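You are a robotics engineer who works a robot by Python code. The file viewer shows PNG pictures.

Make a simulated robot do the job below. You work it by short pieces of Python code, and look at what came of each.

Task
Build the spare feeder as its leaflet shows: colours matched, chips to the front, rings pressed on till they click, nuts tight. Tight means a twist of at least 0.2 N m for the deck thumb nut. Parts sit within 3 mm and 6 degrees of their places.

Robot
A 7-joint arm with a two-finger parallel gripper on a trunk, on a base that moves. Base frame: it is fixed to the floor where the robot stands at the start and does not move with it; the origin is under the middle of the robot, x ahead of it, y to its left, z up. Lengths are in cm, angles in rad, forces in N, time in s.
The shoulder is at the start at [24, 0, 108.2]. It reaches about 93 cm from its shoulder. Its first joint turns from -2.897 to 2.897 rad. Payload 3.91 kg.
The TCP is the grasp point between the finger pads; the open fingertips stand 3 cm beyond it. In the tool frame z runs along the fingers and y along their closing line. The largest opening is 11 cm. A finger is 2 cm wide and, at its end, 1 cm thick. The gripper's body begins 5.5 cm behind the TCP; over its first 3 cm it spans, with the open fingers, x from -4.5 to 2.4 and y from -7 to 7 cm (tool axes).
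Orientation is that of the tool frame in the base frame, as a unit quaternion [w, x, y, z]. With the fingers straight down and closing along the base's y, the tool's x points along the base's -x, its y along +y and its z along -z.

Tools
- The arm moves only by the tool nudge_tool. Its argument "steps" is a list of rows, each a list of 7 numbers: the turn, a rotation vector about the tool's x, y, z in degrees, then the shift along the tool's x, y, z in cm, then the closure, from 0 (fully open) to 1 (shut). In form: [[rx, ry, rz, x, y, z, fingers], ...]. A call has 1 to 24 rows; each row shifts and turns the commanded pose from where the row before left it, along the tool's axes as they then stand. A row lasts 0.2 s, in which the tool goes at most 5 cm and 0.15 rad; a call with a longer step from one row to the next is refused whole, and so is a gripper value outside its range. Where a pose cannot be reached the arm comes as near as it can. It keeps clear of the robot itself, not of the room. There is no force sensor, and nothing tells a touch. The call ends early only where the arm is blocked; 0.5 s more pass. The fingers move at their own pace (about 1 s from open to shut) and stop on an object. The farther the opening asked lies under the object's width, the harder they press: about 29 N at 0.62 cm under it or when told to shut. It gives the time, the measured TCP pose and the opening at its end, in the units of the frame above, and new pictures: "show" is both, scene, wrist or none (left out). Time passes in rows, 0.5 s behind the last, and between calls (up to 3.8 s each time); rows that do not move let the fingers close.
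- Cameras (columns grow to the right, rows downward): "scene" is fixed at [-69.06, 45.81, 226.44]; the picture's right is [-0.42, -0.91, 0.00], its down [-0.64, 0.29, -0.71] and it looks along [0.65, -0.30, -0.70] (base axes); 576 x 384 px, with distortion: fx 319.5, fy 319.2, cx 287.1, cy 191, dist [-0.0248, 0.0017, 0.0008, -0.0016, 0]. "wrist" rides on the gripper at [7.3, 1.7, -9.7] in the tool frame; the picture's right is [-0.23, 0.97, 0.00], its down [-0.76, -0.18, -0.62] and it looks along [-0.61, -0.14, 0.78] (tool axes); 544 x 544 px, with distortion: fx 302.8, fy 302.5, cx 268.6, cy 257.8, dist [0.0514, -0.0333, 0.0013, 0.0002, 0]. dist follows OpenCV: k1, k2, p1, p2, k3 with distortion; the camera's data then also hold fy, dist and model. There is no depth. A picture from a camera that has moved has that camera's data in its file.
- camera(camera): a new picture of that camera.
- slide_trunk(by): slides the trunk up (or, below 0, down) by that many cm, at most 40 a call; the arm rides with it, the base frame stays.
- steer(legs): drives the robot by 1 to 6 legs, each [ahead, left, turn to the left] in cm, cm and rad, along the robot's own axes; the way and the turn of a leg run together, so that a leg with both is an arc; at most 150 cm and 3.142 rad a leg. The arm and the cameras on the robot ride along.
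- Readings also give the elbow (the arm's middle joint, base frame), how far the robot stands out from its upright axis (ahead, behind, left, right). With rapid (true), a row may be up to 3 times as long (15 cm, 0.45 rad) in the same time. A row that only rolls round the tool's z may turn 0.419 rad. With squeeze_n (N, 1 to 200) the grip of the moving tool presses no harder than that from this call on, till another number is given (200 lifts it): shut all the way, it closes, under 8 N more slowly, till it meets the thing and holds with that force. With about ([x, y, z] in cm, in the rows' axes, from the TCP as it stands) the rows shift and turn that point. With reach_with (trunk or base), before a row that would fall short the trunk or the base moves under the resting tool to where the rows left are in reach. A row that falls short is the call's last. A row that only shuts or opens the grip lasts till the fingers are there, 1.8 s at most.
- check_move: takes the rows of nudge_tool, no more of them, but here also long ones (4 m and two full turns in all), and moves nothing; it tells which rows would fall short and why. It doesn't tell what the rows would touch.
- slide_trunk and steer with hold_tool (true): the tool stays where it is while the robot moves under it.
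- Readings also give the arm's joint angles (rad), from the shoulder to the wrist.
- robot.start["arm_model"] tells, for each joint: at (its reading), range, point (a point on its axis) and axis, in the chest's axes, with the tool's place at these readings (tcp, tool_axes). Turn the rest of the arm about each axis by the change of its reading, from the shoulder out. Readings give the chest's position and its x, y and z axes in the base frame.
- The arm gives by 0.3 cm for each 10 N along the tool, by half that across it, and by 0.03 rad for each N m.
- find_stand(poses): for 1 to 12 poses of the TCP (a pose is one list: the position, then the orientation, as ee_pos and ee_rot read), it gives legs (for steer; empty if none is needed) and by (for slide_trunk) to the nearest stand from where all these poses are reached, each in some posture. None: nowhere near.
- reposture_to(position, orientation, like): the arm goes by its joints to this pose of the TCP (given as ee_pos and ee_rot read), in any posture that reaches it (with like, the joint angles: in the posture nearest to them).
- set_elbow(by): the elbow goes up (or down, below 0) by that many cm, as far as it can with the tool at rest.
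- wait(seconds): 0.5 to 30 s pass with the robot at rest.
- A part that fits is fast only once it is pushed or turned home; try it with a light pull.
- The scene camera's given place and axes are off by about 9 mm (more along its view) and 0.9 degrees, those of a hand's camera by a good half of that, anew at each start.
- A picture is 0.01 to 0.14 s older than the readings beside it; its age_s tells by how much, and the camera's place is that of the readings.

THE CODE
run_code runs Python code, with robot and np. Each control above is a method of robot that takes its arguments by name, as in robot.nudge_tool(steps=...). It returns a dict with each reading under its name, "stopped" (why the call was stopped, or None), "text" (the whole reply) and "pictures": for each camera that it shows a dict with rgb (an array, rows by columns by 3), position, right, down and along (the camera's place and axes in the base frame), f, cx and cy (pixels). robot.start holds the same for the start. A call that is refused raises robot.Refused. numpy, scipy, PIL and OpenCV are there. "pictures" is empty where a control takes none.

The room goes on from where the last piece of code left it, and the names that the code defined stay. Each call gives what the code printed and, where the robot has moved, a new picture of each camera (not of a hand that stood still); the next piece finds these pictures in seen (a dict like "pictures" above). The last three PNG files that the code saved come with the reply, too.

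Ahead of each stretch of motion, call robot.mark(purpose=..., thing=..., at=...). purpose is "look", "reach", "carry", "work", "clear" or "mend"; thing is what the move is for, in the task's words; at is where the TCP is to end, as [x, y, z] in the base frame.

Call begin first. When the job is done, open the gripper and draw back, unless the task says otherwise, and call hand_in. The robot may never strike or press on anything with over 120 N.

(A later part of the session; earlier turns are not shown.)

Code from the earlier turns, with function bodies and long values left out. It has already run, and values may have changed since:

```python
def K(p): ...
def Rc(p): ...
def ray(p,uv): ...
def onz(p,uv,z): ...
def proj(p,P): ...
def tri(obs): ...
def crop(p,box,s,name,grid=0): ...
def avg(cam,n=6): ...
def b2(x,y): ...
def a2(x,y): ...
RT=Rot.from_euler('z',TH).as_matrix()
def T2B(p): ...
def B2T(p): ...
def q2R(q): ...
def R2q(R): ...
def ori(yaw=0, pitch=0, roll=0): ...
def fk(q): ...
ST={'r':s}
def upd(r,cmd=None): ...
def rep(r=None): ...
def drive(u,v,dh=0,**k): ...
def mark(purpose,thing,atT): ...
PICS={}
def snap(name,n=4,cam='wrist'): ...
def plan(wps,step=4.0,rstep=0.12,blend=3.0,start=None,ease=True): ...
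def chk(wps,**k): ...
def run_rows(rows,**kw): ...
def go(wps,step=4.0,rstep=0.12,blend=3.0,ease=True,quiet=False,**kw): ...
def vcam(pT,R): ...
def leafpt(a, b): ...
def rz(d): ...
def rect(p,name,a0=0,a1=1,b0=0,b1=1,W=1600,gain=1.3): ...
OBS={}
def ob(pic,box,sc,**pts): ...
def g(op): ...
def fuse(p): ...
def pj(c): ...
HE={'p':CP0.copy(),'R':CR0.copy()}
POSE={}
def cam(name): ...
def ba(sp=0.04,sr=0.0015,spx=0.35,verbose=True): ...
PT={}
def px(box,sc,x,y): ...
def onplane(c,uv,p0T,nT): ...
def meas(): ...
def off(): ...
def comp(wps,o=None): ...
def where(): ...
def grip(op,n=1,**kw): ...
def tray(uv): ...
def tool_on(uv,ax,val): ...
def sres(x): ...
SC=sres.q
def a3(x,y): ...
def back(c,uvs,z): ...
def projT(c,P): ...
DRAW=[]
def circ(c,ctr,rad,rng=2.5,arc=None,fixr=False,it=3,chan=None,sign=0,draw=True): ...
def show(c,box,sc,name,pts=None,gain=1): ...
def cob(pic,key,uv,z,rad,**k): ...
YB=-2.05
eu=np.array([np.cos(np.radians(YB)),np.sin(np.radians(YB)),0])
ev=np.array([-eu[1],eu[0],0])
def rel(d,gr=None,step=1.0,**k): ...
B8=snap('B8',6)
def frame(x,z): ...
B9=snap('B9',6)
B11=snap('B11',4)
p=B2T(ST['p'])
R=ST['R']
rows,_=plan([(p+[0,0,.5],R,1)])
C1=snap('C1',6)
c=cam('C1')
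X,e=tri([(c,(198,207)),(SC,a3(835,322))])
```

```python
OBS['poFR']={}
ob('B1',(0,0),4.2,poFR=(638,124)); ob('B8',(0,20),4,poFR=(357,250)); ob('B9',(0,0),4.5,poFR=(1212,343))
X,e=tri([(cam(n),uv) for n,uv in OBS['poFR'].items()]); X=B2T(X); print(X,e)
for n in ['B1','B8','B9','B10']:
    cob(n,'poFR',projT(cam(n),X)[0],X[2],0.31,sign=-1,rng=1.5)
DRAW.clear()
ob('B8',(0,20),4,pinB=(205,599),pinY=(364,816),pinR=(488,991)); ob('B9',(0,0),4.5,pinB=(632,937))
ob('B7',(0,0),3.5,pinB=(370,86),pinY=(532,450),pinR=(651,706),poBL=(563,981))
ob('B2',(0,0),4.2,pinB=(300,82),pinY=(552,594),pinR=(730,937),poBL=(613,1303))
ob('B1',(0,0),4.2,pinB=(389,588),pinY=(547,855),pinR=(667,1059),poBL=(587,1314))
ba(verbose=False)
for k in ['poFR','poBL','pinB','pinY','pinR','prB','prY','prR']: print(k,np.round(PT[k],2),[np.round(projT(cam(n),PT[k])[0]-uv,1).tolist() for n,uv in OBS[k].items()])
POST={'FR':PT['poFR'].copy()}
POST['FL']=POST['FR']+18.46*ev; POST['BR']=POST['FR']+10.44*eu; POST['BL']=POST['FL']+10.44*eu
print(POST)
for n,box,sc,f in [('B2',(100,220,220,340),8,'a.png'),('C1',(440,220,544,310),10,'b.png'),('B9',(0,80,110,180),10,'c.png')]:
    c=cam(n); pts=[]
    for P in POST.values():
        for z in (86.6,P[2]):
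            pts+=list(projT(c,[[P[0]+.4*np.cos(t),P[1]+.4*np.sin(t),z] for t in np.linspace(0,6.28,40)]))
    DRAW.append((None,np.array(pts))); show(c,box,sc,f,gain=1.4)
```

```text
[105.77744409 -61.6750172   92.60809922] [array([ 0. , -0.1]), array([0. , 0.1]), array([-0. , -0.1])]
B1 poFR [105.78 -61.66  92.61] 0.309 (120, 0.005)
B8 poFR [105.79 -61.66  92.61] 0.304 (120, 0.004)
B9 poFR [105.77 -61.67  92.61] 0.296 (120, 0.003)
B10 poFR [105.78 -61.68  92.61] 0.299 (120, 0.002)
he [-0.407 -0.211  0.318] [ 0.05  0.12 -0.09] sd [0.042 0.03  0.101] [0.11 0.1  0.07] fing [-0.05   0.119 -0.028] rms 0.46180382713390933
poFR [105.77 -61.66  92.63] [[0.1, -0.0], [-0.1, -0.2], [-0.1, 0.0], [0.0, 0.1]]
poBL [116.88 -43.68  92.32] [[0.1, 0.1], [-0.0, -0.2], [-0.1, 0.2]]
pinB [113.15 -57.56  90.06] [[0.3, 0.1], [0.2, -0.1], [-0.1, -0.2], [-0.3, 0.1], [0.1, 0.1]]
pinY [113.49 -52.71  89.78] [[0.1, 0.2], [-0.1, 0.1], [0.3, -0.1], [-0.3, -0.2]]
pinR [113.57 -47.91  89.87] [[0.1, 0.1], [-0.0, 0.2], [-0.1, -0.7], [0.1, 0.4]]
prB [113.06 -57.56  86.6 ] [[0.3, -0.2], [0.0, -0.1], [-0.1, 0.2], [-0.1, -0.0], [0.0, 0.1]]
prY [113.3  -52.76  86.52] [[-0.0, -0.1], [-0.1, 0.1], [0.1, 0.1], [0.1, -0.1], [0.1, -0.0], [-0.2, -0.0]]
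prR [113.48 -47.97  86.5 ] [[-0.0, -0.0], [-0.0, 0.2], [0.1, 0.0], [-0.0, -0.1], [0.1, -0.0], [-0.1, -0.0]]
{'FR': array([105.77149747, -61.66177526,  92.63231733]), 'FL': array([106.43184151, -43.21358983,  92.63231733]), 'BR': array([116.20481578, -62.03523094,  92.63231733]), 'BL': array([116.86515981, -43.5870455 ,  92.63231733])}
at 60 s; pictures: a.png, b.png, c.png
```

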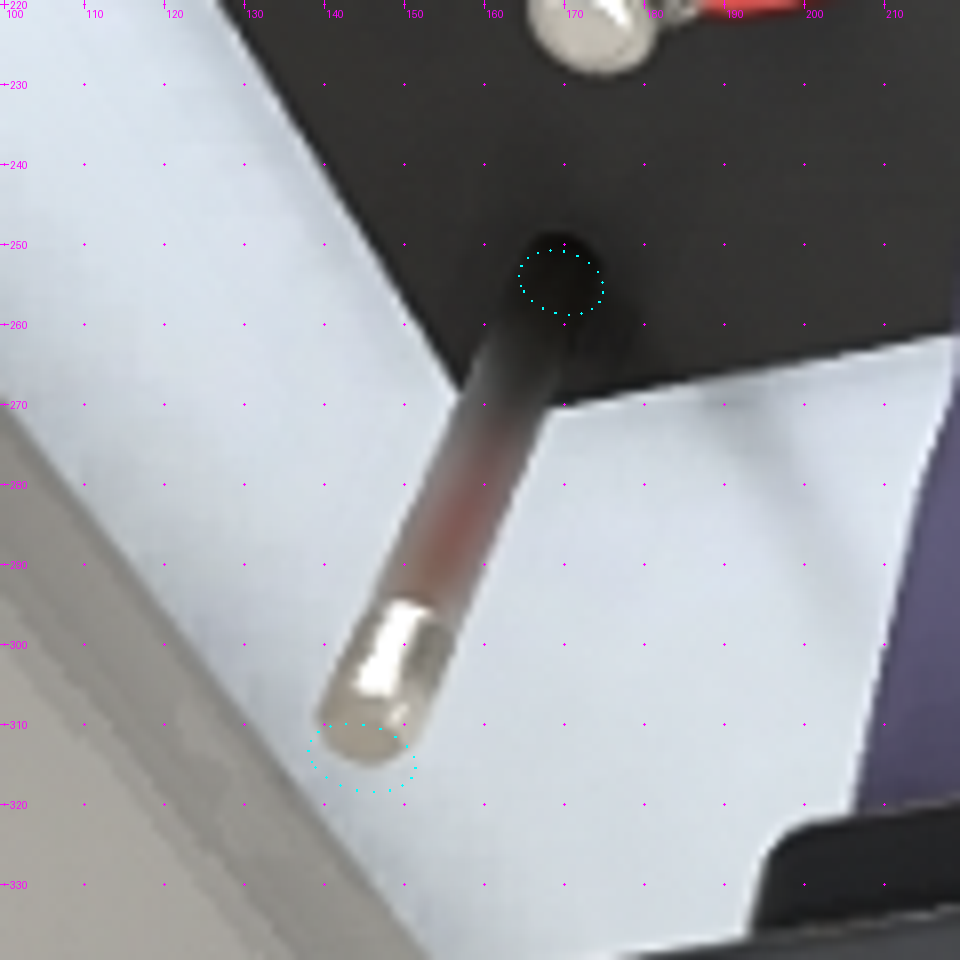

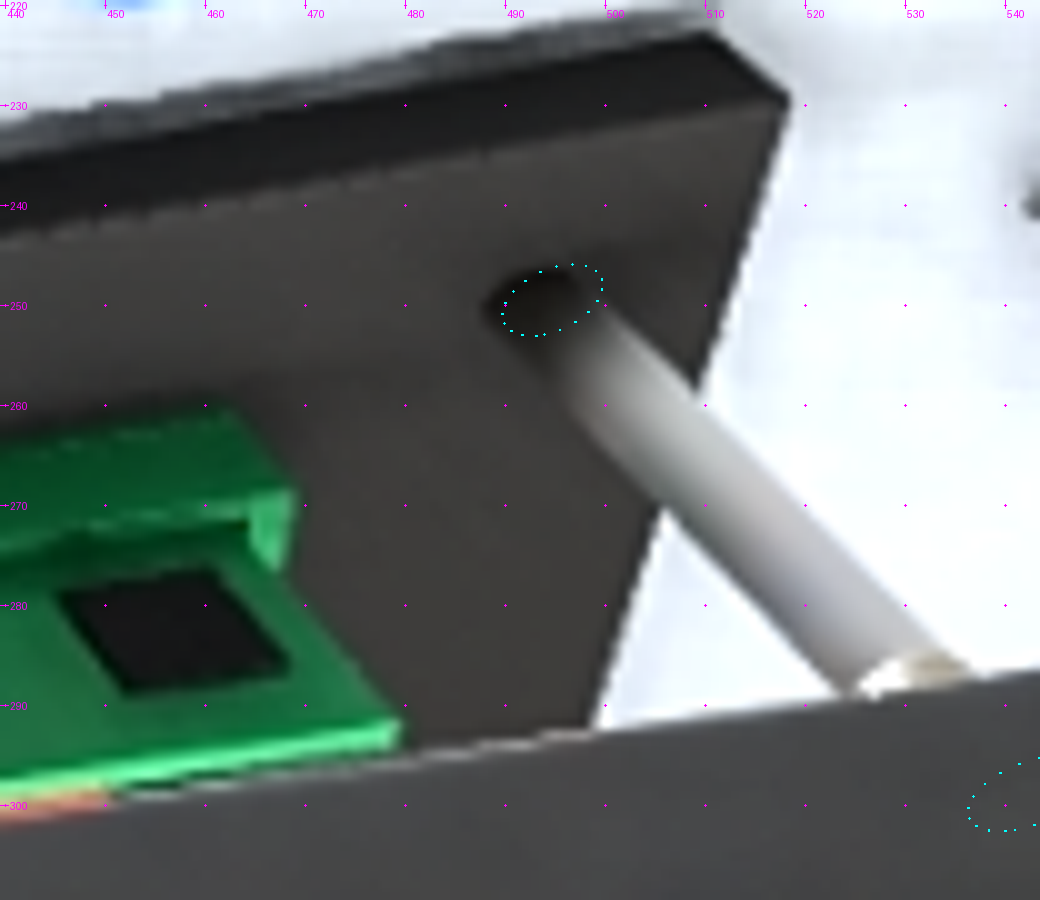

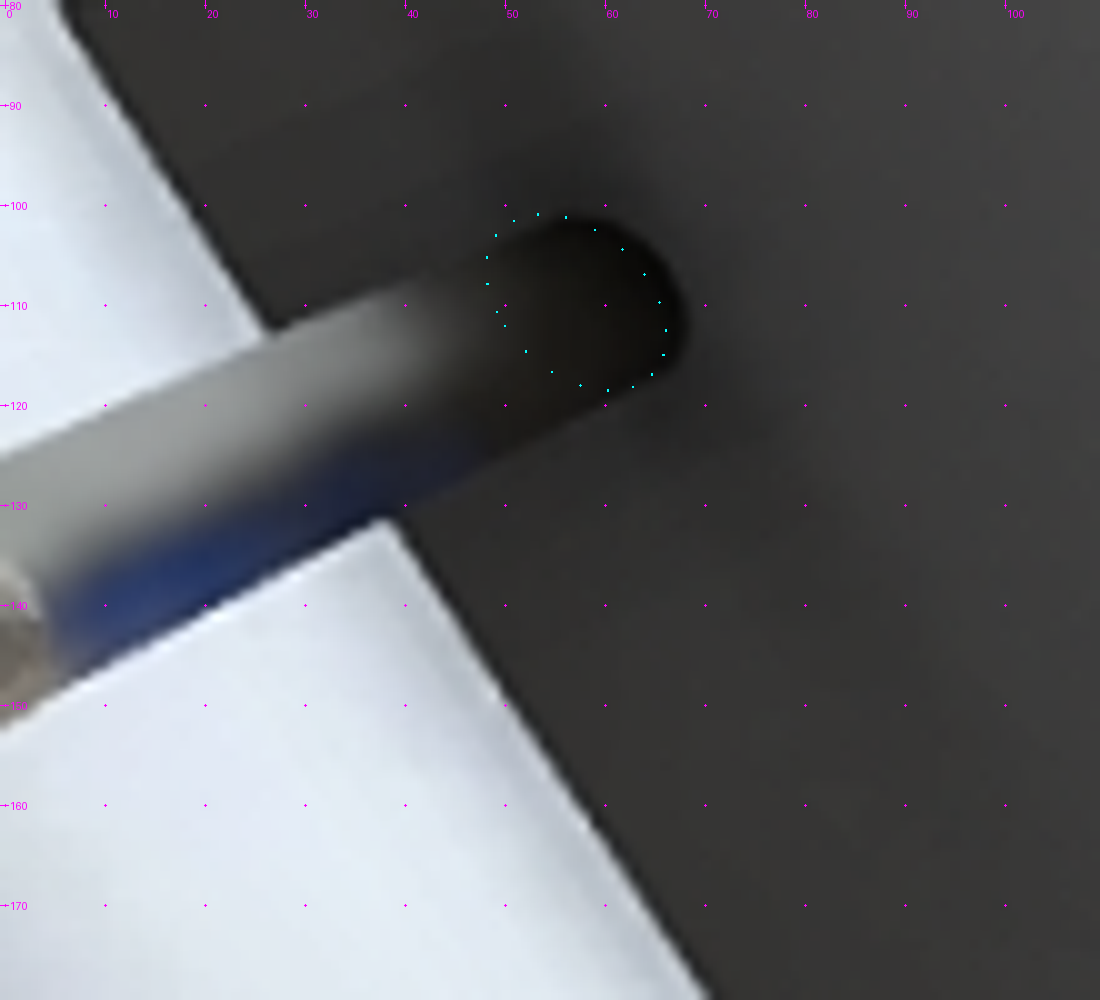

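```python
POST['FL']=POST['FR']+18.4*ev; POST['BR']=POST['FR']+10.4*eu; POST['BL']=POST['FL']+10.4*eu
sp,_=cob('C1','sp4',(252,159.5),89.35,.48,rng=1.5); DRAW.clear()
R=ori(YB)
mark('reach','orange spacer',[sp[0],sp[1],90.85])
r=go(comp([([sp[0],sp[1],94],R,g(3.6)),([sp[0],sp[1],90.85],R,g(3.6),1.5)]),step=3)
where()
C2=snap('C2',3); c=cam('C2')
sp2,_=cob('C2','sp4',projT(c,sp)[0],89.35,.48,rng=2.5)
show(c,(190,120,340,300),6,'a.png')
```

```text
C1 sp4 [ 91.82 -61.22  89.35] 0.444 (111, 0.007)
t 61.7 tcpT [ 91.77 -61.27  90.8 ] ypr [-1.8  -0.38 -0.16] open 3.61 stop None
   q [-0.297, 1.688, 1.566, 1.955, 1.456, 1.529, 1.518] elbowT [ 91.1 -24.9 112.5] baseT [ 32.3 -32.1] -0.001 chest z 108.1
   err T [-0.01 -0.2  -0.  ] rot [0.06 0.18 0.05]
   fused [ 91.77 -61.18  90.75] [-1.8  -0.31 -0.12]
C2 sp4 [ 91.77 -61.15  89.35] 0.566 (84, 0.004)
at 62 s; pictures: scene, wrist, a.png
```

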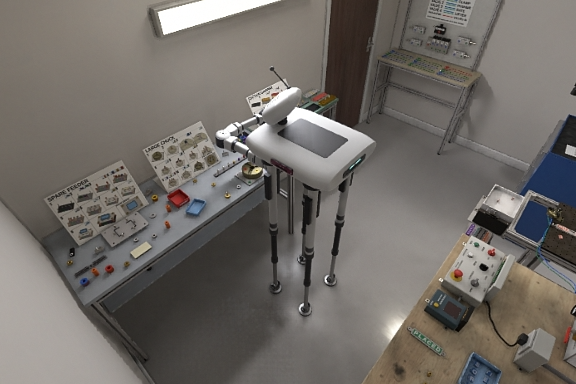

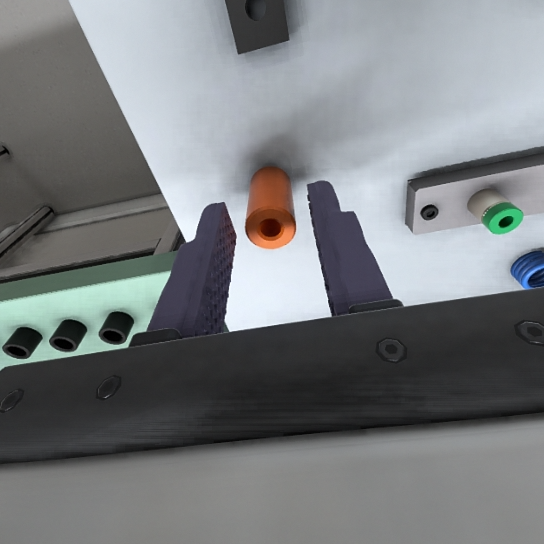

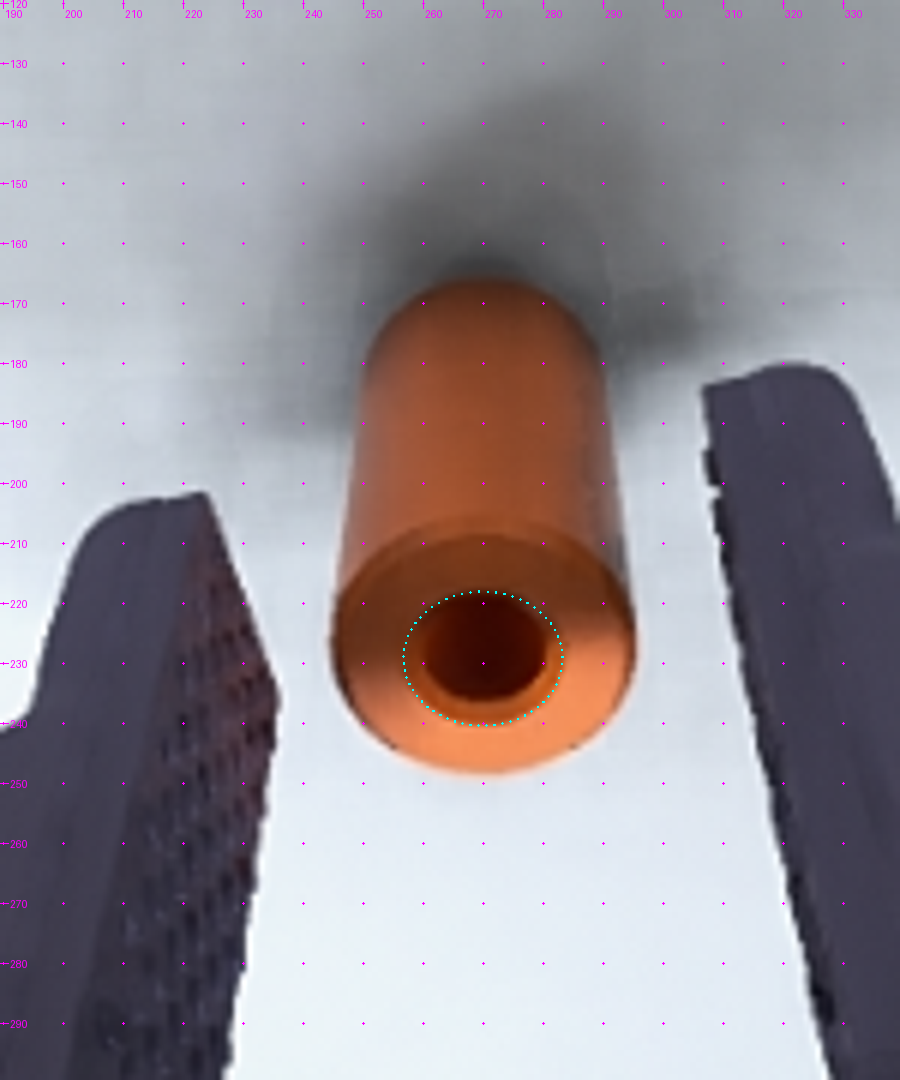

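```python
grip(0)
C3=snap('C3',3)
P=POST['FR']
mark('carry','orange spacer',[P[0],P[1],92.3])
p=B2T(ST['p']); R=ST['R']; o=off()
r=go([(p+[0,0,3],R,1,2.5)]+comp([([p[0]+3,p[1],101.5],ori(YB),1),([P[0],P[1],102.2],ori(YB),1)],o),blend=4)
where()
C4=snap('C4',5)
c=cam('C4'); show(c,(190,100,340,280),7,'a.png',projT(c,[P]))
crop(C4,(0,0,544,340),2.7,'b.png',20)
```

```text
grip 2.07 t 62.7
t 64.7 tcpT [105.63 -61.5  102.21] ypr [-1.92 -0.07  0.25] open 2.07 stop None
   q [-0.188, 1.805, 1.461, 1.408, 1.356, 1.717, 1.929] elbowT [ 91.2 -29.2 116.6] baseT [ 32.3 -32.1] -0.001 chest z 108.1
   err T [-0.15  0.05 -0.04] rot [0.28 0.18 0.18]
   fused [105.67 -61.55 102.24] [-1.93 -0.02  0.24]
at 65 s; pictures: scene, wrist, a.png, b.png
```

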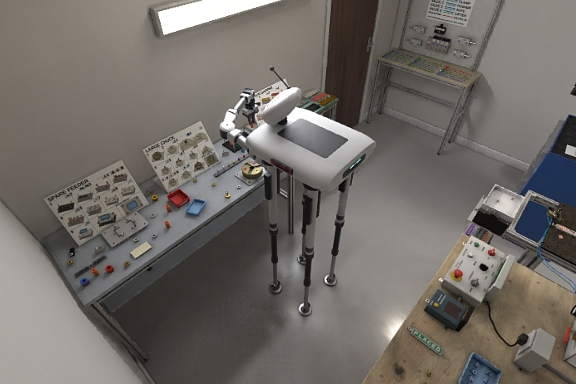

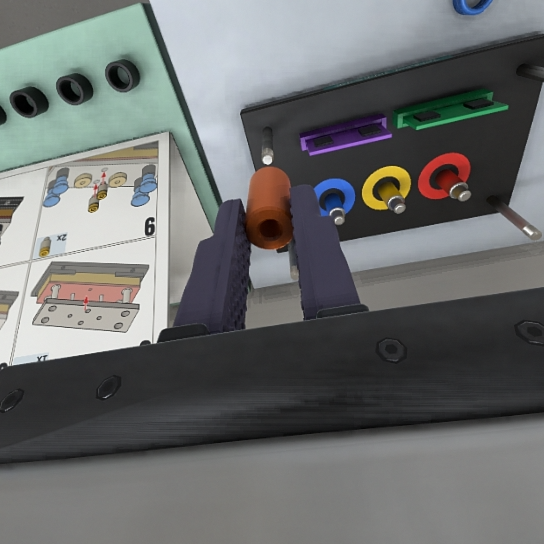

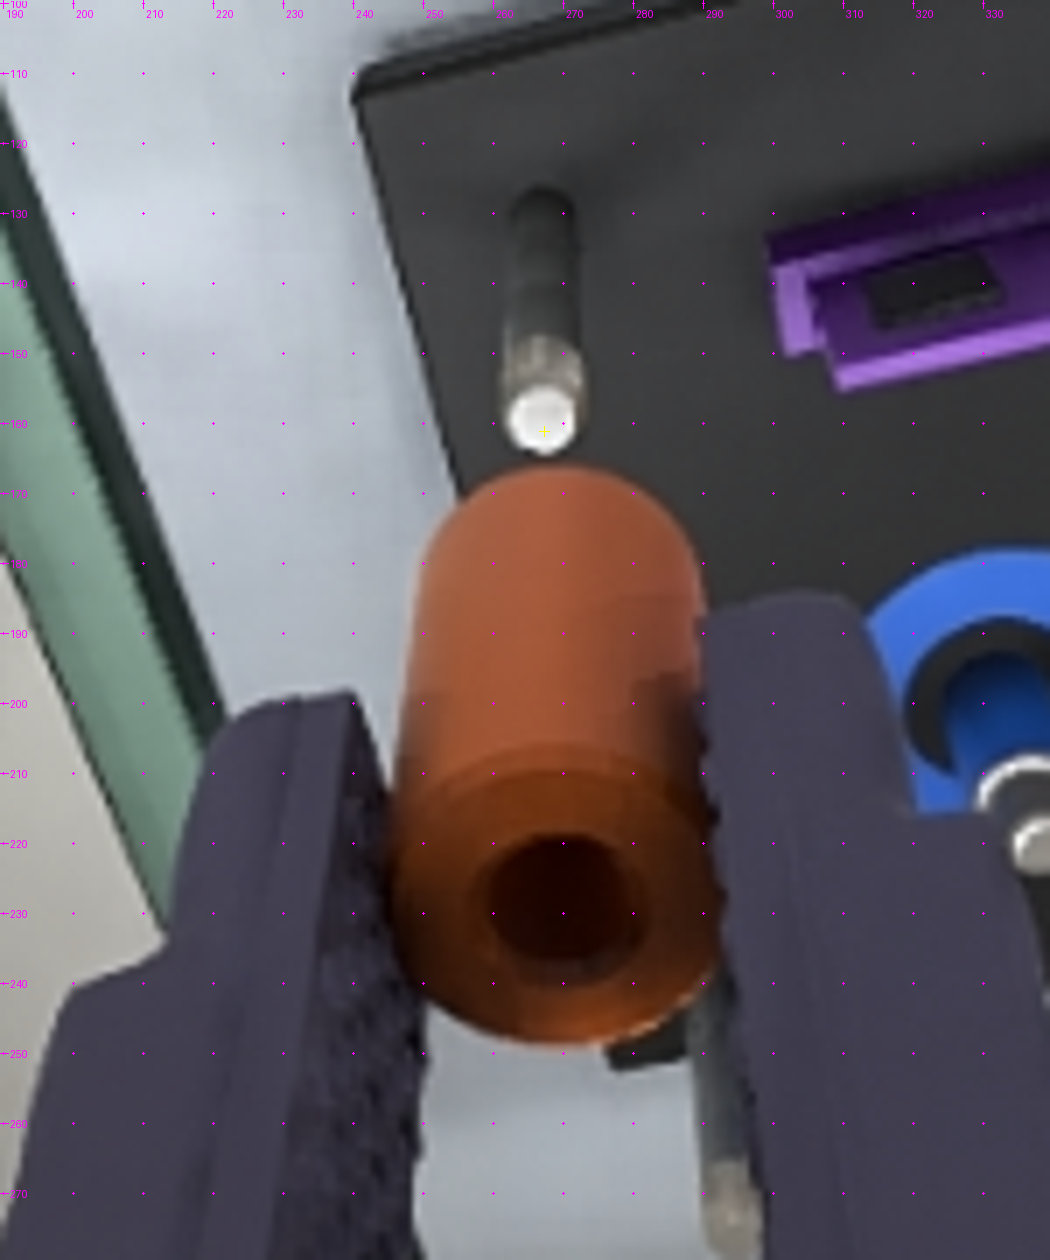

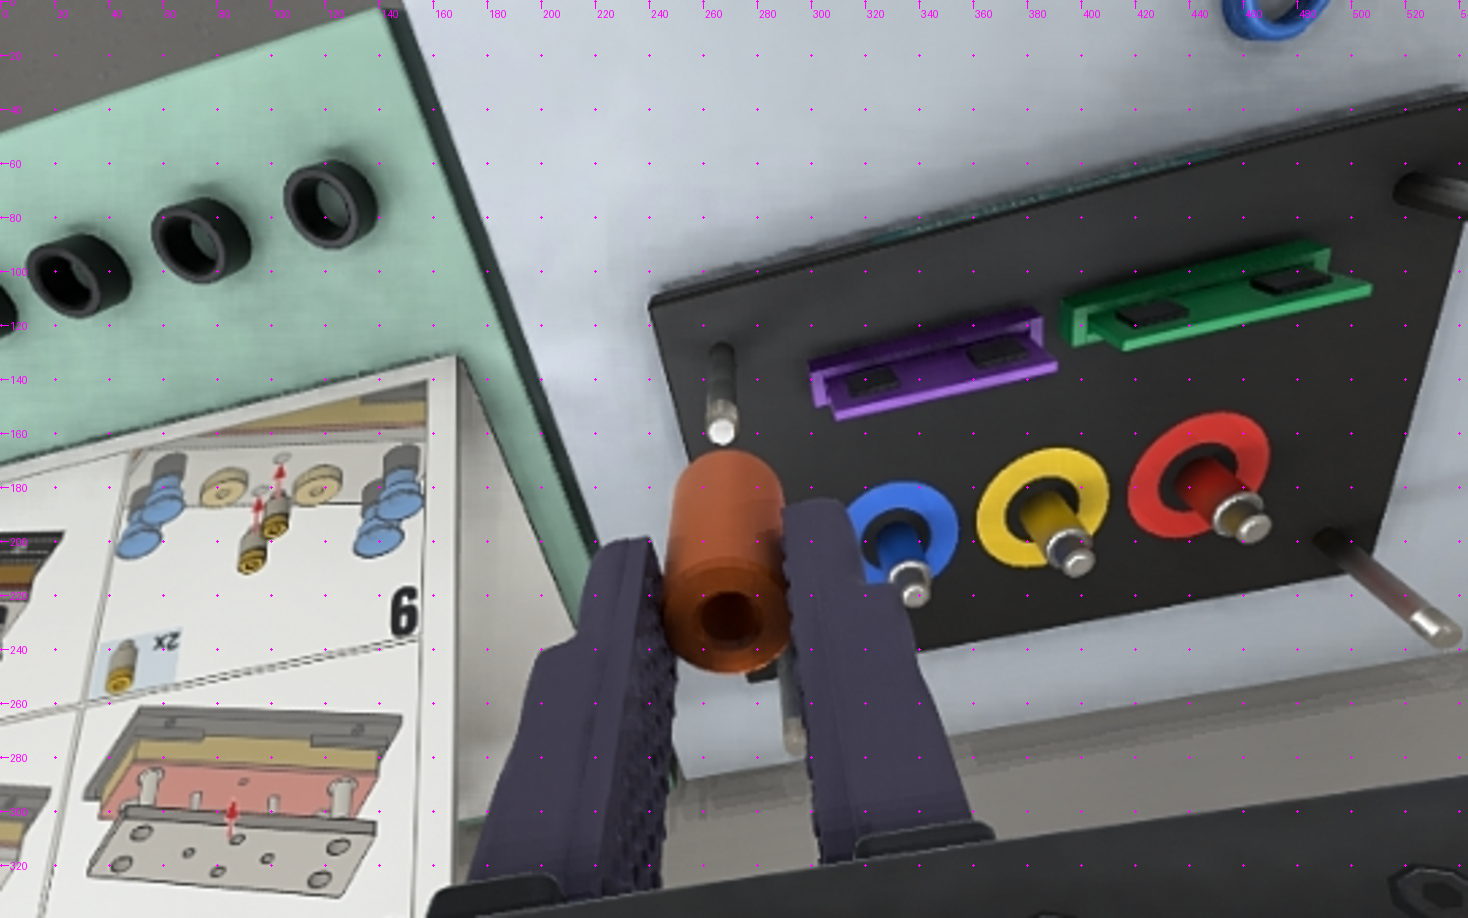

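```python
def handcam(name):
    q=dict(PICS[name]); R=ori(0); M=R@HE['R']; q['position']=R@HE['p']; q['right'],q['down'],q['along']=M.T; return q
def h2t(P): return np.array([-P[0],P[1],-P[2]])
c=cam('C4')
for k in ['prY','prR']: cob('C4',k,projT(c,PT[k])[0],86.5,2.1)
cob('C4','poFR',(267,159.6),92.6,.3,sign=-1,rng=1.5)
ob('C4',(0,0),2.7,pinB=(915,595),pinY=(1076,563),pinR=(1254,527),poBL=(1446,633),poBR=(795,746))
ob('C4',(0,0),2.7,l3BL=(457,355),gcorner=(380,6))
ba(verbose=False); DRAW.clear()
for k in ['poFR','poBL','pinB','pinY','pinR','prB','prY','prR','capG','ps4']: print(k,np.round(PT[k],2),[np.round(projT(cam(n),PT[k])[0]-uv,1).tolist() for n,uv in OBS[k].items()])
c=cam('C4'); print(B2T(c['fe']),back(c,[OBS['poBR']['C4']],PT['poFR'][2]))
print('l3',tri([(c,OBS['l3BL']['C4']),(SC,a3(752,240))]),[back(c,[OBS['l3BL']['C4']],z) for z in (85,86,87)])
h=handcam('C4')
for z in (-1.3,-1.45,-1.6):
    ct,r_,q=circ(h,[0,0,z],1.05,rng=2,arc=(-70,70),draw=False); c2_,r2,q2=circ(h,[0,0,z-4.3],1.05,rng=2,arc=(100,235),fixr=True,draw=False)
    print(z,ct.round(3),round(r_,3),q,c2_.round(3),q2)
ct,r_,q=circ(h,[0,0,-1.45],1.05,rng=2,arc=(-70,70));c2_,r2,q2=circ(h,[0,0,-5.7],1.05,rng=2,arc=(100,235),fixr=True)
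show(h,(220,150,320,260),8,'a.png',gain=1.5)
```

```text
C4 prY [113.21 -52.7   86.5 ] 2.105 (105, 0.008)
C4 prR [113.38 -47.9   86.5 ] 2.106 (104, 0.008)
C4 poFR [105.68 -61.65  92.6 ] 0.301 (120, 0.006)
he [-0.424 -0.2    0.344] [ 0.04  0.08 -0.08] sd [0.036 0.026 0.1  ] [0.09 0.09 0.07] fing [-0.053  0.11  -0.034] rms 0.48760916667539034
poFR [105.76 -61.65  92.61] [[0.1, -0.1], [-0.1, -0.2], [-0.1, 0.0], [0.0, 0.1], [0.2, -0.0]]
poBL [117.08 -43.44  92.05] [[0.0, 0.3], [0.1, -0.3], [0.2, 0.2], [-0.2, 0.3]]
pinB [113.16 -57.54  90.02] [[0.3, 0.1], [0.1, -0.2], [0.0, -0.2], [-0.3, 0.1], [0.1, 0.1], [0.1, 0.1]]
pinY [113.51 -52.68  89.71] [[0.1, 0.1], [-0.1, 0.1], [0.2, -0.2], [-0.4, -0.3], [0.5, -0.1]]
pinR [113.6  -47.86  89.81] [[0.3, 0.1], [0.0, 0.3], [-0.1, -0.5], [0.2, 0.5], [-0.4, 0.2]]
prB [113.06 -57.54  86.57] [[0.3, -0.2], [0.0, -0.1], [-0.1, 0.2], [-0.1, -0.0], [0.0, 0.1]]
prY [113.3  -52.74  86.49] [[-0.1, -0.0], [-0.1, 0.1], [0.1, 0.1], [0.1, -0.0], [0.1, -0.1], [-0.2, -0.0], [-0.0, -0.1]]
prR [113.48 -47.95  86.48] [[-0.1, 0.0], [-0.1, 0.2], [0.1, 0.1], [-0.0, -0.1], [0.1, -0.1], [-0.2, 0.0], [-0.1, -0.2]]
capG [ 94.89 -50.97  88.22] [[-0.1, -0.1], [0.0, 0.0], [-0.1, -0.0], [-0.1, 0.0], [0.0, -0.0], [-0.1, 0.3], [0.1, 0.1], [-0.2, -0.2]]
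ps4 [107.81 -52.93  87.56] [[-0.0, 0.1], [0.3, 0.2], [-0.3, -0.1], [0.1, -0.1]]
[105.73250759 -61.55604373 102.23131314] [[115.95014547 -62.09410971  92.60873678]]
l3 (array([122.95272228, -21.07224502,  86.36759863]), [array([-2.6, -0.8]), array([-0.3,  0.1])]) [array([[104.04644329, -69.71507685,  85.        ]]), array([[103.85251989, -69.3419756 ,  86.        ]]), array([[103.65859649, -68.96887435,  87.        ]])]
-1.3 [-0.192  0.063 -1.3  ] 1.145 (87, 0.008) [-0.067  0.032 -5.6  ] (112, 0.005)
-1.45 [-0.003 -0.023 -1.45 ] 1.05 (80, 0.005) [-0.011  0.017 -5.75 ] (109, 0.006)
-1.6 [ 0.09  -0.045 -1.6  ] 1.065 (80, 0.005) [ 4.5e-02  4.0e-03 -5.9e+00] (102, 0.01)
at 65 s; pictures: a.png
```

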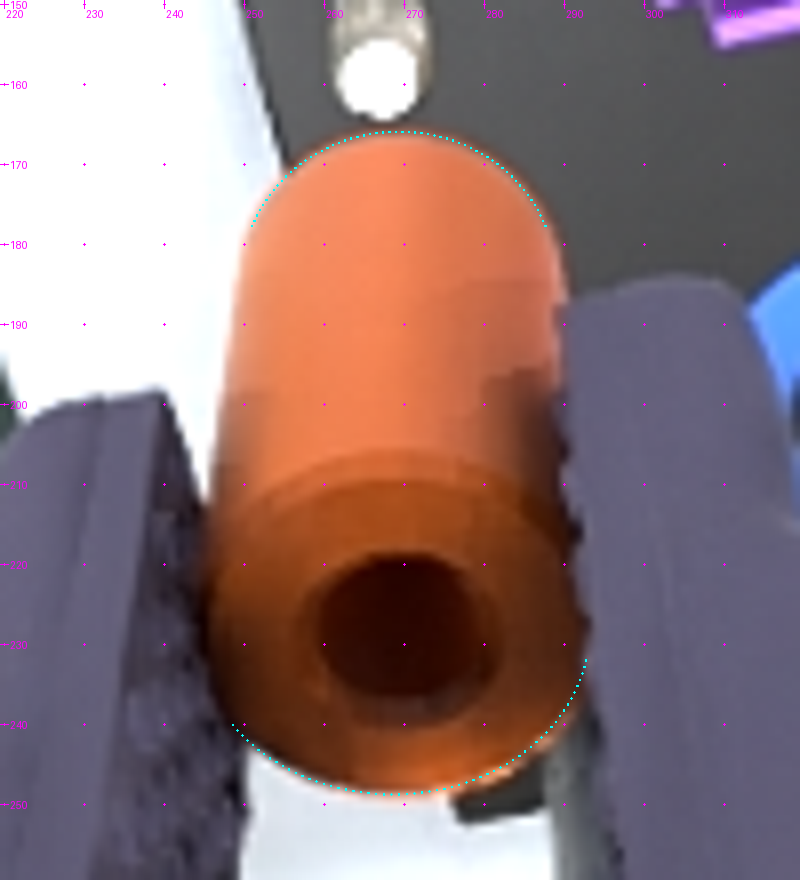

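```python
POST['FR']=PT['poFR'].copy()
POST['FL']=POST['FR']+18.4*ev; POST['BR']=POST['FR']+10.4*eu; POST['BL']=POST['FL']+10.4*eu
def offc(name):
    c=cam(name); return RT.T@(ST['p']-c['fe']), ST['R']@c['fR'].T
P=POST['FR']; o=offc('C4')
r=go(comp([([P[0],P[1],98.65],ori(YB),1)],o),step=1.5)
where()
def loc(name,keys=('prB','prY','prR','capG','capB'),verbose=True):
    """refine a picture's pose from known round marks on the base"""
    c=cam(name); d=[]
    for k in keys:
        uv=projT(c,PT[k])[0]
        if min(uv)<25 or uv[0]>520 or uv[1]>300: continue
        try: ct,r_,q=circ(c,PT[k],2.1 if k.startswith('pr') else .69,draw=False)
        except Exception: continue
        if q[0]>70 and q[1]<.012 and abs(r_-(2.1 if k.startswith('pr') else .69))<.04: d.append(PT[k]-ct); OBS[k][name]=tuple(projT(c,ct)[0])
    if d:
        m=np.mean(d,0); POSE[name]=(c['fe']+T2B(m),c['fR'])
    if verbose: print('   loc',np.round(d,2).tolist(),np.round(B2T(cam(name)['fe']),2))
    return B2T(cam(name)['fe'])
C5=snap('C5',3); loc('C5')
```

```text
t 66.0 tcpT [105.78 -61.55  98.8 ] ypr [-1.8   0.04  0.22] open 2.07 stop None
   q [-0.195, 1.759, 1.497, 1.442, 1.395, 1.669, 1.913] elbowT [ 91.7 -28.8 115.4] baseT [ 32.3 -32.1] -0.001 chest z 108.1
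   err T [-0.03  0.08  0.13] rot [0.48 0.04 0.28]
   fused [105.78 -61.63  98.72] [-1.85  0.05  0.18]
   loc [[0.01, -0.08, 0.0], [0.01, -0.09, 0.0]] [105.79 -61.72  98.72]
at 66 s; pictures: scene, wrist
```

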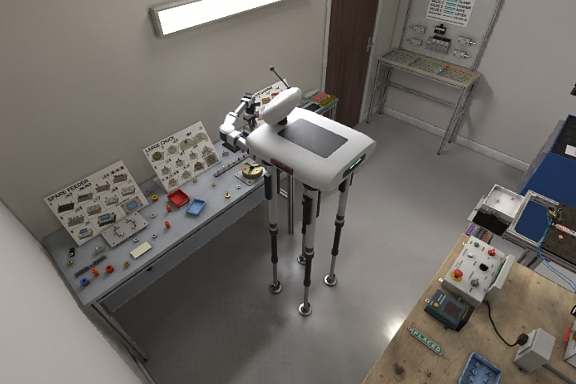

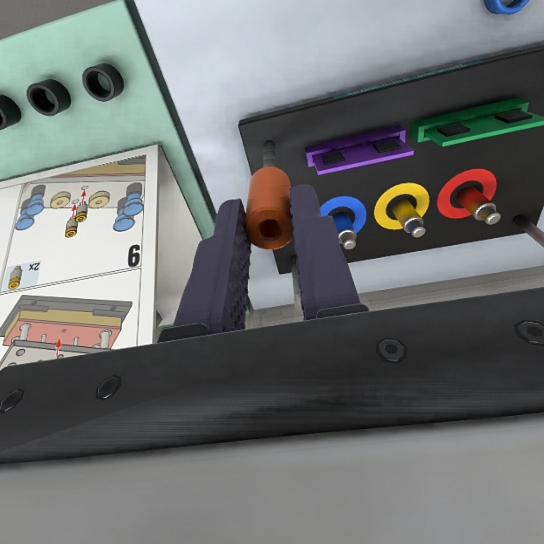

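```python
p=B2T(ST['p']); R=ST['R']
r=go([(p+[0,.03,-1.2],R,1,.6),(p+[0,.03,-5.5],R,1,1.5),(p+[0,.03,-6.6],R,1,.6)],blend=0,ease=False)
where()
C6=snap('C6',3); loc('C6')
```

```text
t 67.6 tcpT [105.82 -61.75  92.14] ypr [-1.8   0.02  0.11] open 2.07 stop None
   q [-0.204, 1.677, 1.571, 1.48, 1.466, 1.583, 1.899] elbowT [ 92.2 -28.1 112.1] baseT [ 32.3 -32.1] -0.001 chest z 108.11
   err T [-0.   -0.15  0.07] rot [0.37 0.07 0.28]
   fused [105.81 -61.79  92.19] [-1.85  0.13  0.11]
   loc [[0.02, 0.08, 0.0]] [105.84 -61.71  92.19]
at 68 s; pictures: scene, wrist
```

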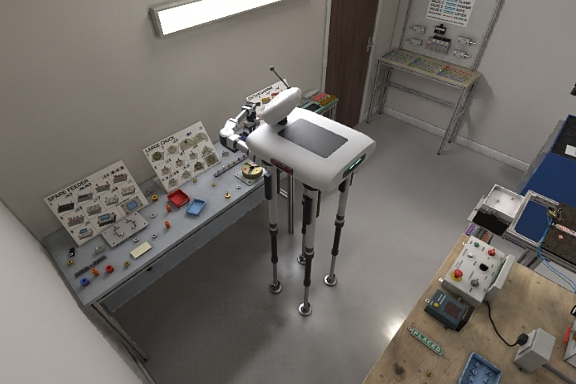

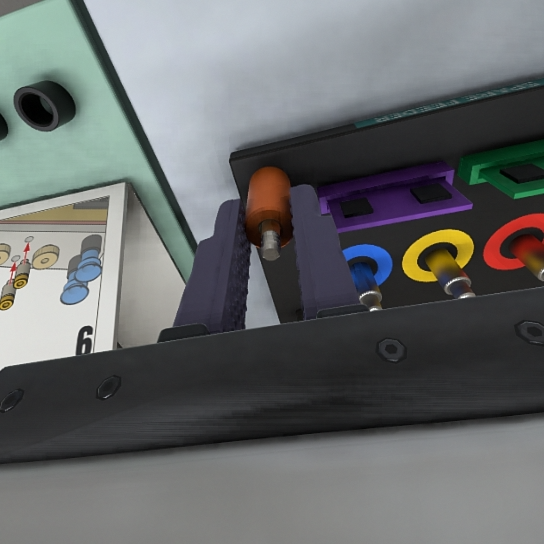

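```python
sp2=back(cam('w1'),[(253.3,135.6)],89.3)[0]; print(sp2)
mark('clear','orange spacer',[105.8,-61.7,98])
grip(3.0)
p=B2T(ST['p']); R=ST['R']
mark('reach','orange spacer',[sp2[0],sp2[1],90.8])
w=[(p+[0,0,6],R,g(3),3.5),([98,-48,101],ori(10),g(3.6)),([sp2[0],sp2[1]-1,98.5],ori(88),g(3.6))]
chk(w,step=4.8,blend=5)
r=go(w,step=4.8,blend=5)
D1=snap('D1',4); c=cam('D1')
ct,_=cob('D1','sp2',projT(c,sp2)[0],89.3,.5,rng=4)
show(c,(0,0,544,340),2.7,'a.png')
```

```text
[93.02539367 20.75413675 89.3       ]
   grip 2.96 t 68.4
21 every row is in reach
t 73.3 tcpT [93.07 19.76 98.74] ypr [87.79 -0.    0.  ] open 3.55 stop None
   q [-1.527, 1.728, 1.489, 1.134, 1.464, 1.71, 1.988] elbowT [ 61.    3.4 113.9] baseT [ 32.3 -32.1] -0.001 chest z 108.1
   err T [0.04 0.   0.24] rot [-0.    0.   -0.21]
D1 sp2 [93.   20.87 89.3 ] 0.475 (93, 0.012)
at 73 s; pictures: scene, wrist, a.png
```

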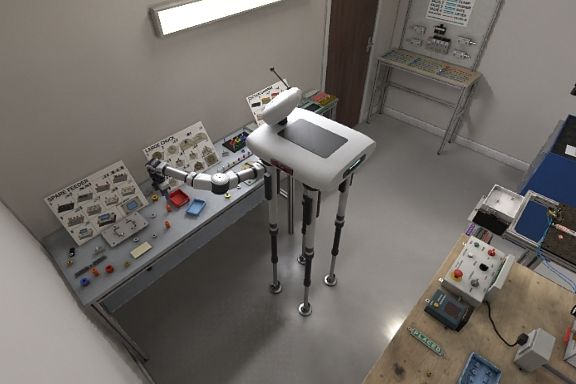

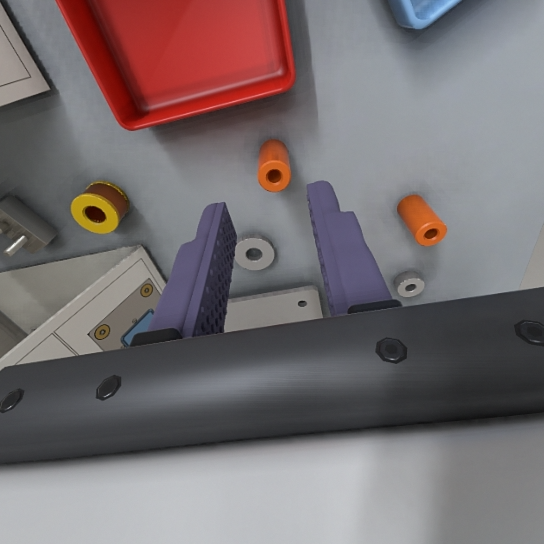

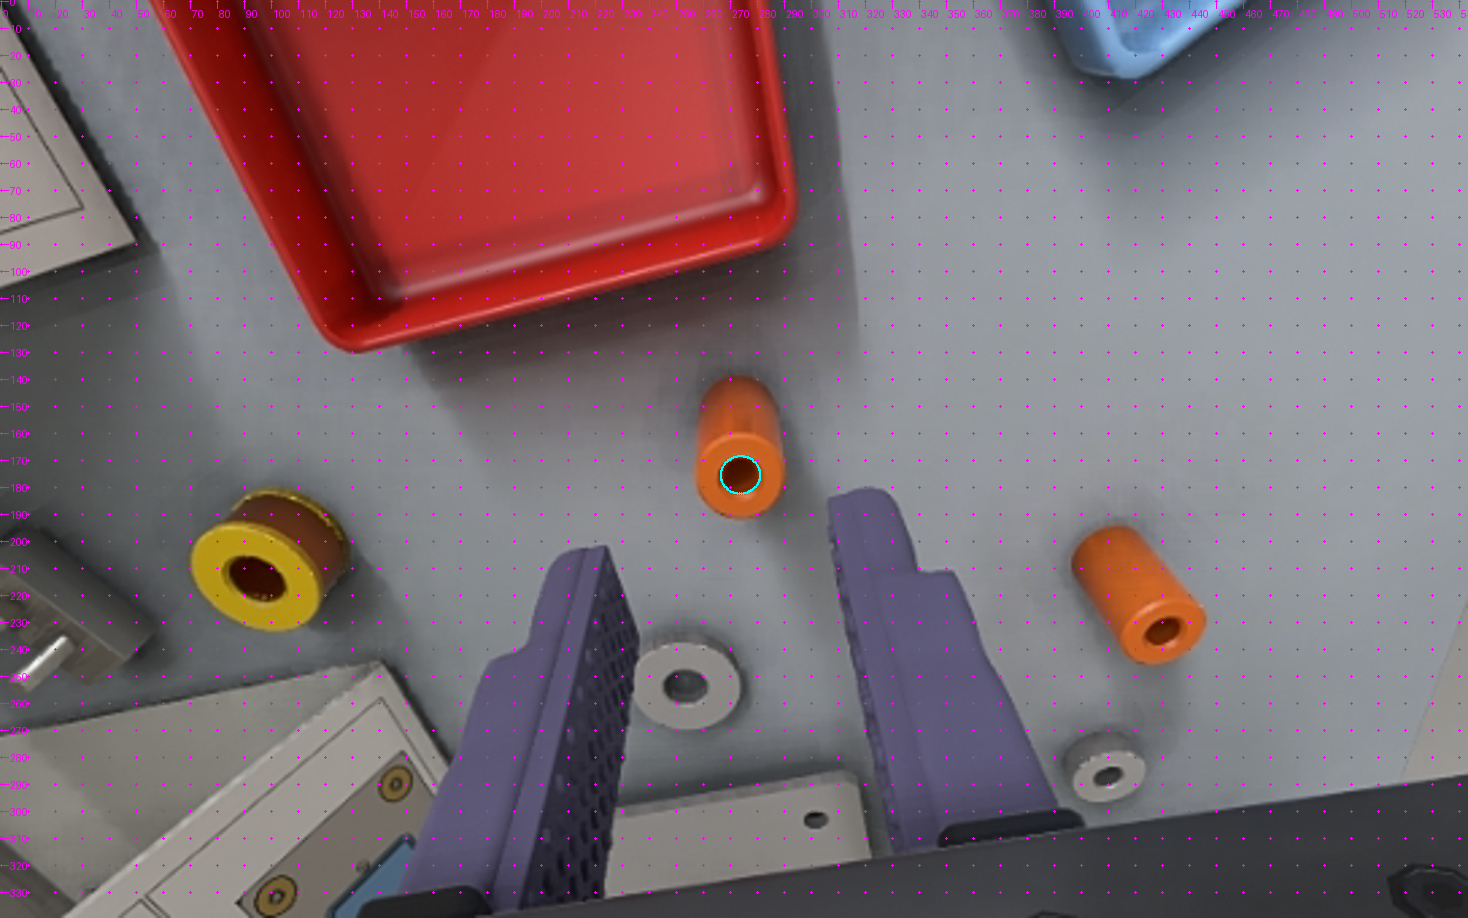

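```python
ob('D1',(0,0),2.7,yel=(257,578),wash=(686,686),dFR=(816,819),ring2=(1107,776),sp3=(1162,630))
def inhand(name,rad,ztop,zbot,f='a.png',extra=None,box=(200,120,340,280)):
    h=handcam(name)
    a,ra,qa=circ(h,[0,0,-ztop],rad,rng=4,arc=(-70,70),fixr=True); b,rb,qb=circ(h,[0,0,-zbot],rad,rng=4,arc=(100,235),fixr=True)
    print('   in hand top',h2t(a).round(2),qa,'bottom',h2t(b).round(2),qb)
    show(h,box,6,f,extra,gain=1.3); return h2t(a),h2t(b)
R=ori(88)
r=go(comp([([ct[0],ct[1],94],R,g(3.6)),([ct[0],ct[1],90.8],R,g(3.6),1.5)]),step=3)
e,_=where(); zg=e[2]
grip(0)
P=POST['FL']
mark('carry','orange spacer',[P[0],P[1],92.3])
p=B2T(ST['p']); o=off()
r=go([(p+[0,0,3],ST['R'],1,3),(p+[0,-2,9.5],ST['R'],1)]+comp([([99,-30,102.2],R,1),([P[0],P[1],102.2],R,1)],o),step=4.8,blend=5)
where()
D2=snap('D2',5); loc('D2')
tp,bt=inhand('D2',1.05,zg-89.3,zg-85.0,extra=projT(cam('D2'),[P]))
```

```text
t 74.6 tcpT [93.09 20.92 90.76] ypr [88.36  0.13  0.22] open 3.55 stop None
   q [-1.531, 1.623, 1.56, 1.134, 1.529, 1.604, 1.997] elbowT [ 61.    3.4 109.9] baseT [ 32.3 -32.1] -0.001 chest z 108.09
   err T [0.1  0.07 0.19] rot [0.22 0.28 0.19]
   fused [93.07 20.9  90.73] [88.35  0.1   0.19]
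   grip 2.1 t 75.6
t 79.4 tcpT [106.27 -43.37 102.18] ypr [87.86  0.13 -0.19] open 2.1 stop None
   q [-0.66, 1.927, 1.508, 1.677, 1.213, 1.592, 0.576] elbowT [ 84.9 -14.3 120.6] baseT [ 32.3 -32.1] -0.001 chest z 108.09
   err T [-0.07 -0.08  0.14] rot [0.32 0.04 0.03]
   fused [106.27 -43.38 102.2 ] [87.91  0.13 -0.19]
   loc [[0.09, -0.05, 0.0], [0.09, -0.04, 0.0]] [106.36 -43.42 102.2 ]
   in hand top [-0.14 -0.    1.43] (114, 0.008) bottom [-0.06  0.    5.73] (120, 0.007)
at 79 s; pictures: scene, wrist, a.png
```

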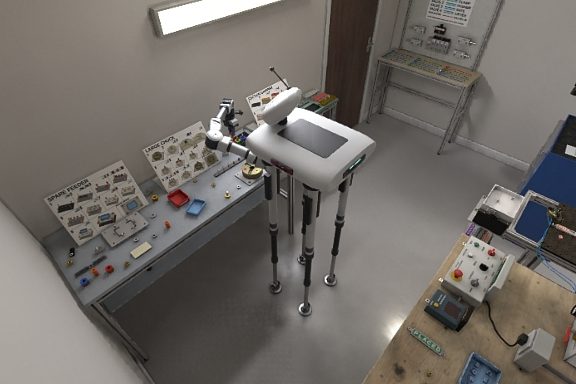

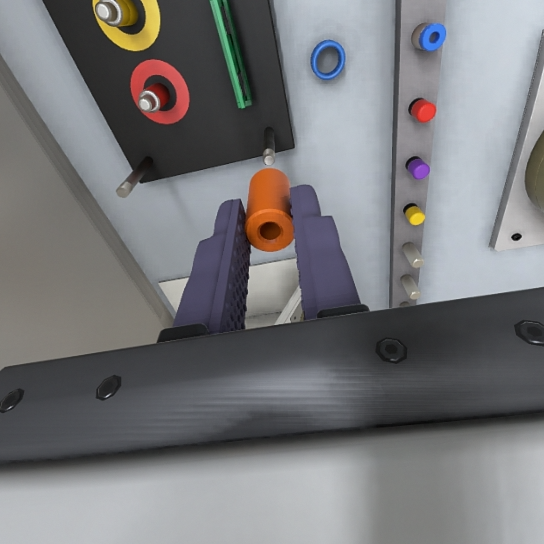

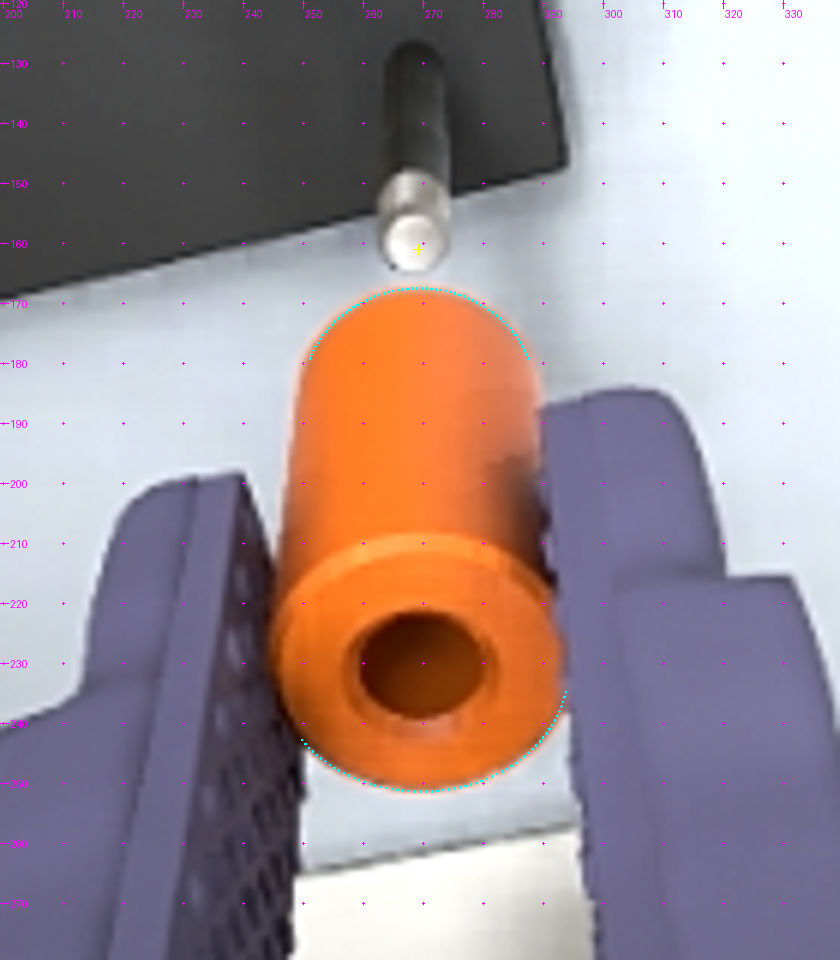

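```python
def put_down(P,name,R,bt,ztip,zseat,extra=0.12,fast=1.6):
    """P: axis point (table frame); bt: part's bottom centre in the tool frame"""
    o=offc(name); d=RT.T@R@np.array(bt,float)
    f=lambda z:np.r_[P[:2],z]-d
    r=go(comp([(f(ztip+.5),R,1,1.6),(f(ztip-.7),R,1,.6),(f(zseat+.8),R,1,fast),(f(zseat-extra),R,1,.5)],o),blend=0,ease=False)
    where(); return r
Pm,_=cob('D2','poFL',(268.4,159.7),92.6,.3,sign=-1,rng=1.5); DRAW.clear()
print(P,Pm)
r=put_down(Pm,'D2',ori(88),[-.03,0,5.68],92.6,86.5)
D3=snap('D3',3)
```

```text
D2 poFL [106.45 -43.34  92.6 ] 0.289 (120, 0.006)
[106.41789583 -43.25805741  92.60873678] [106.44765237 -43.34251051  92.6       ]
t 81.5 tcpT [106.54 -43.4   92.13] ypr [87.86  0.13 -0.19] open 2.1 stop None
   q [-0.654, 1.805, 1.651, 1.749, 1.358, 1.452, 0.536] elbowT [ 86.2 -13.4 116.3] baseT [ 32.3 -32.1] -0.001 chest z 108.1
   err T [ 0.11 -0.16  0.23] rot [ 0.44 -0.15 -0.06]
   fused [106.44 -43.35  92.17] [87.83  0.11 -0.23]
at 82 s; pictures: scene, wrist
```

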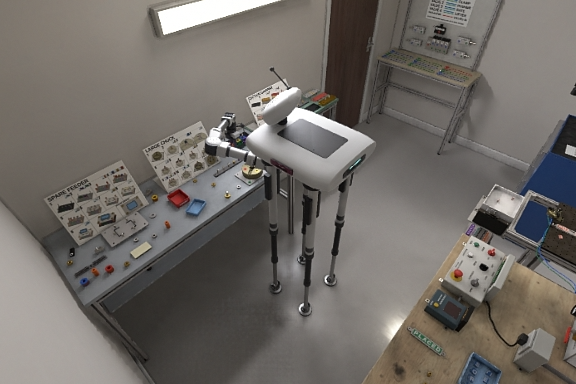

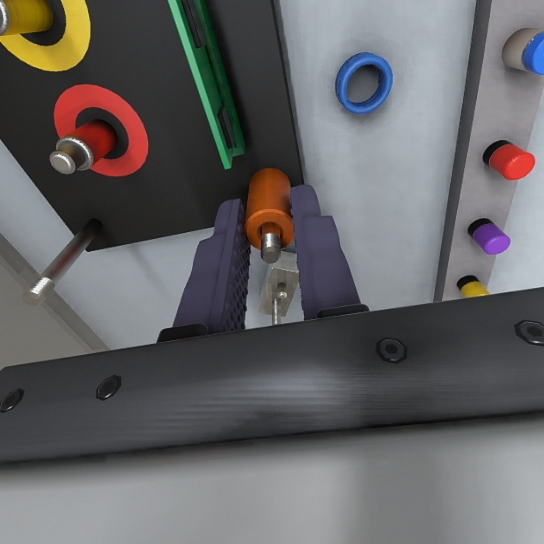

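```python
sp3=back(cam('D1'),[OBS['sp3']['D1']],89.3)[0]; print(sp3)
mark('clear','orange spacer',[106.4,-43.3,98])
grip(3.0)
p=B2T(ST['p']); R=ST['R']
mark('reach','orange spacer',[sp3[0],sp3[1],90.8])
w=[(p+[0,0,6],R,g(3),3.5),([100,-33,101],ori(100),g(3.6)),([sp3[0]+1,sp3[1]-1,98.5],ori(178),g(3.6))]
chk(w,step=4.8,blend=5)
r=go(w,step=4.8,blend=5)
D4=snap('D4',4); c=cam('D4')
ct,_=cob('D4','sp3',projT(c,sp3)[0],89.3,.5,rng=4)
show(c,(0,0,544,340),2.7,'a.png')
```

```text
[83.00344215 28.28662708 89.3       ]
   grip 2.99 t 82.3
19 every row is in reach
t 86.6 tcpT [83.91 27.26 98.9 ] ypr [1.7784e+02 4.0000e-02 2.2000e-01] open 3.58 stop None
   q [-1.646, 1.775, 1.593, 1.007, 1.384, 1.663, 0.67] elbowT [ 57.2   3.1 115.2] baseT [ 32.3 -32.1] -0.001 chest z 108.13
   err T [-0.09 -0.02  0.4 ] rot [-0.22  0.05 -0.16]
D4 sp3 [82.86 28.35 89.3 ] 0.477 (93, 0.01)
at 87 s; pictures: scene, wrist, a.png
```

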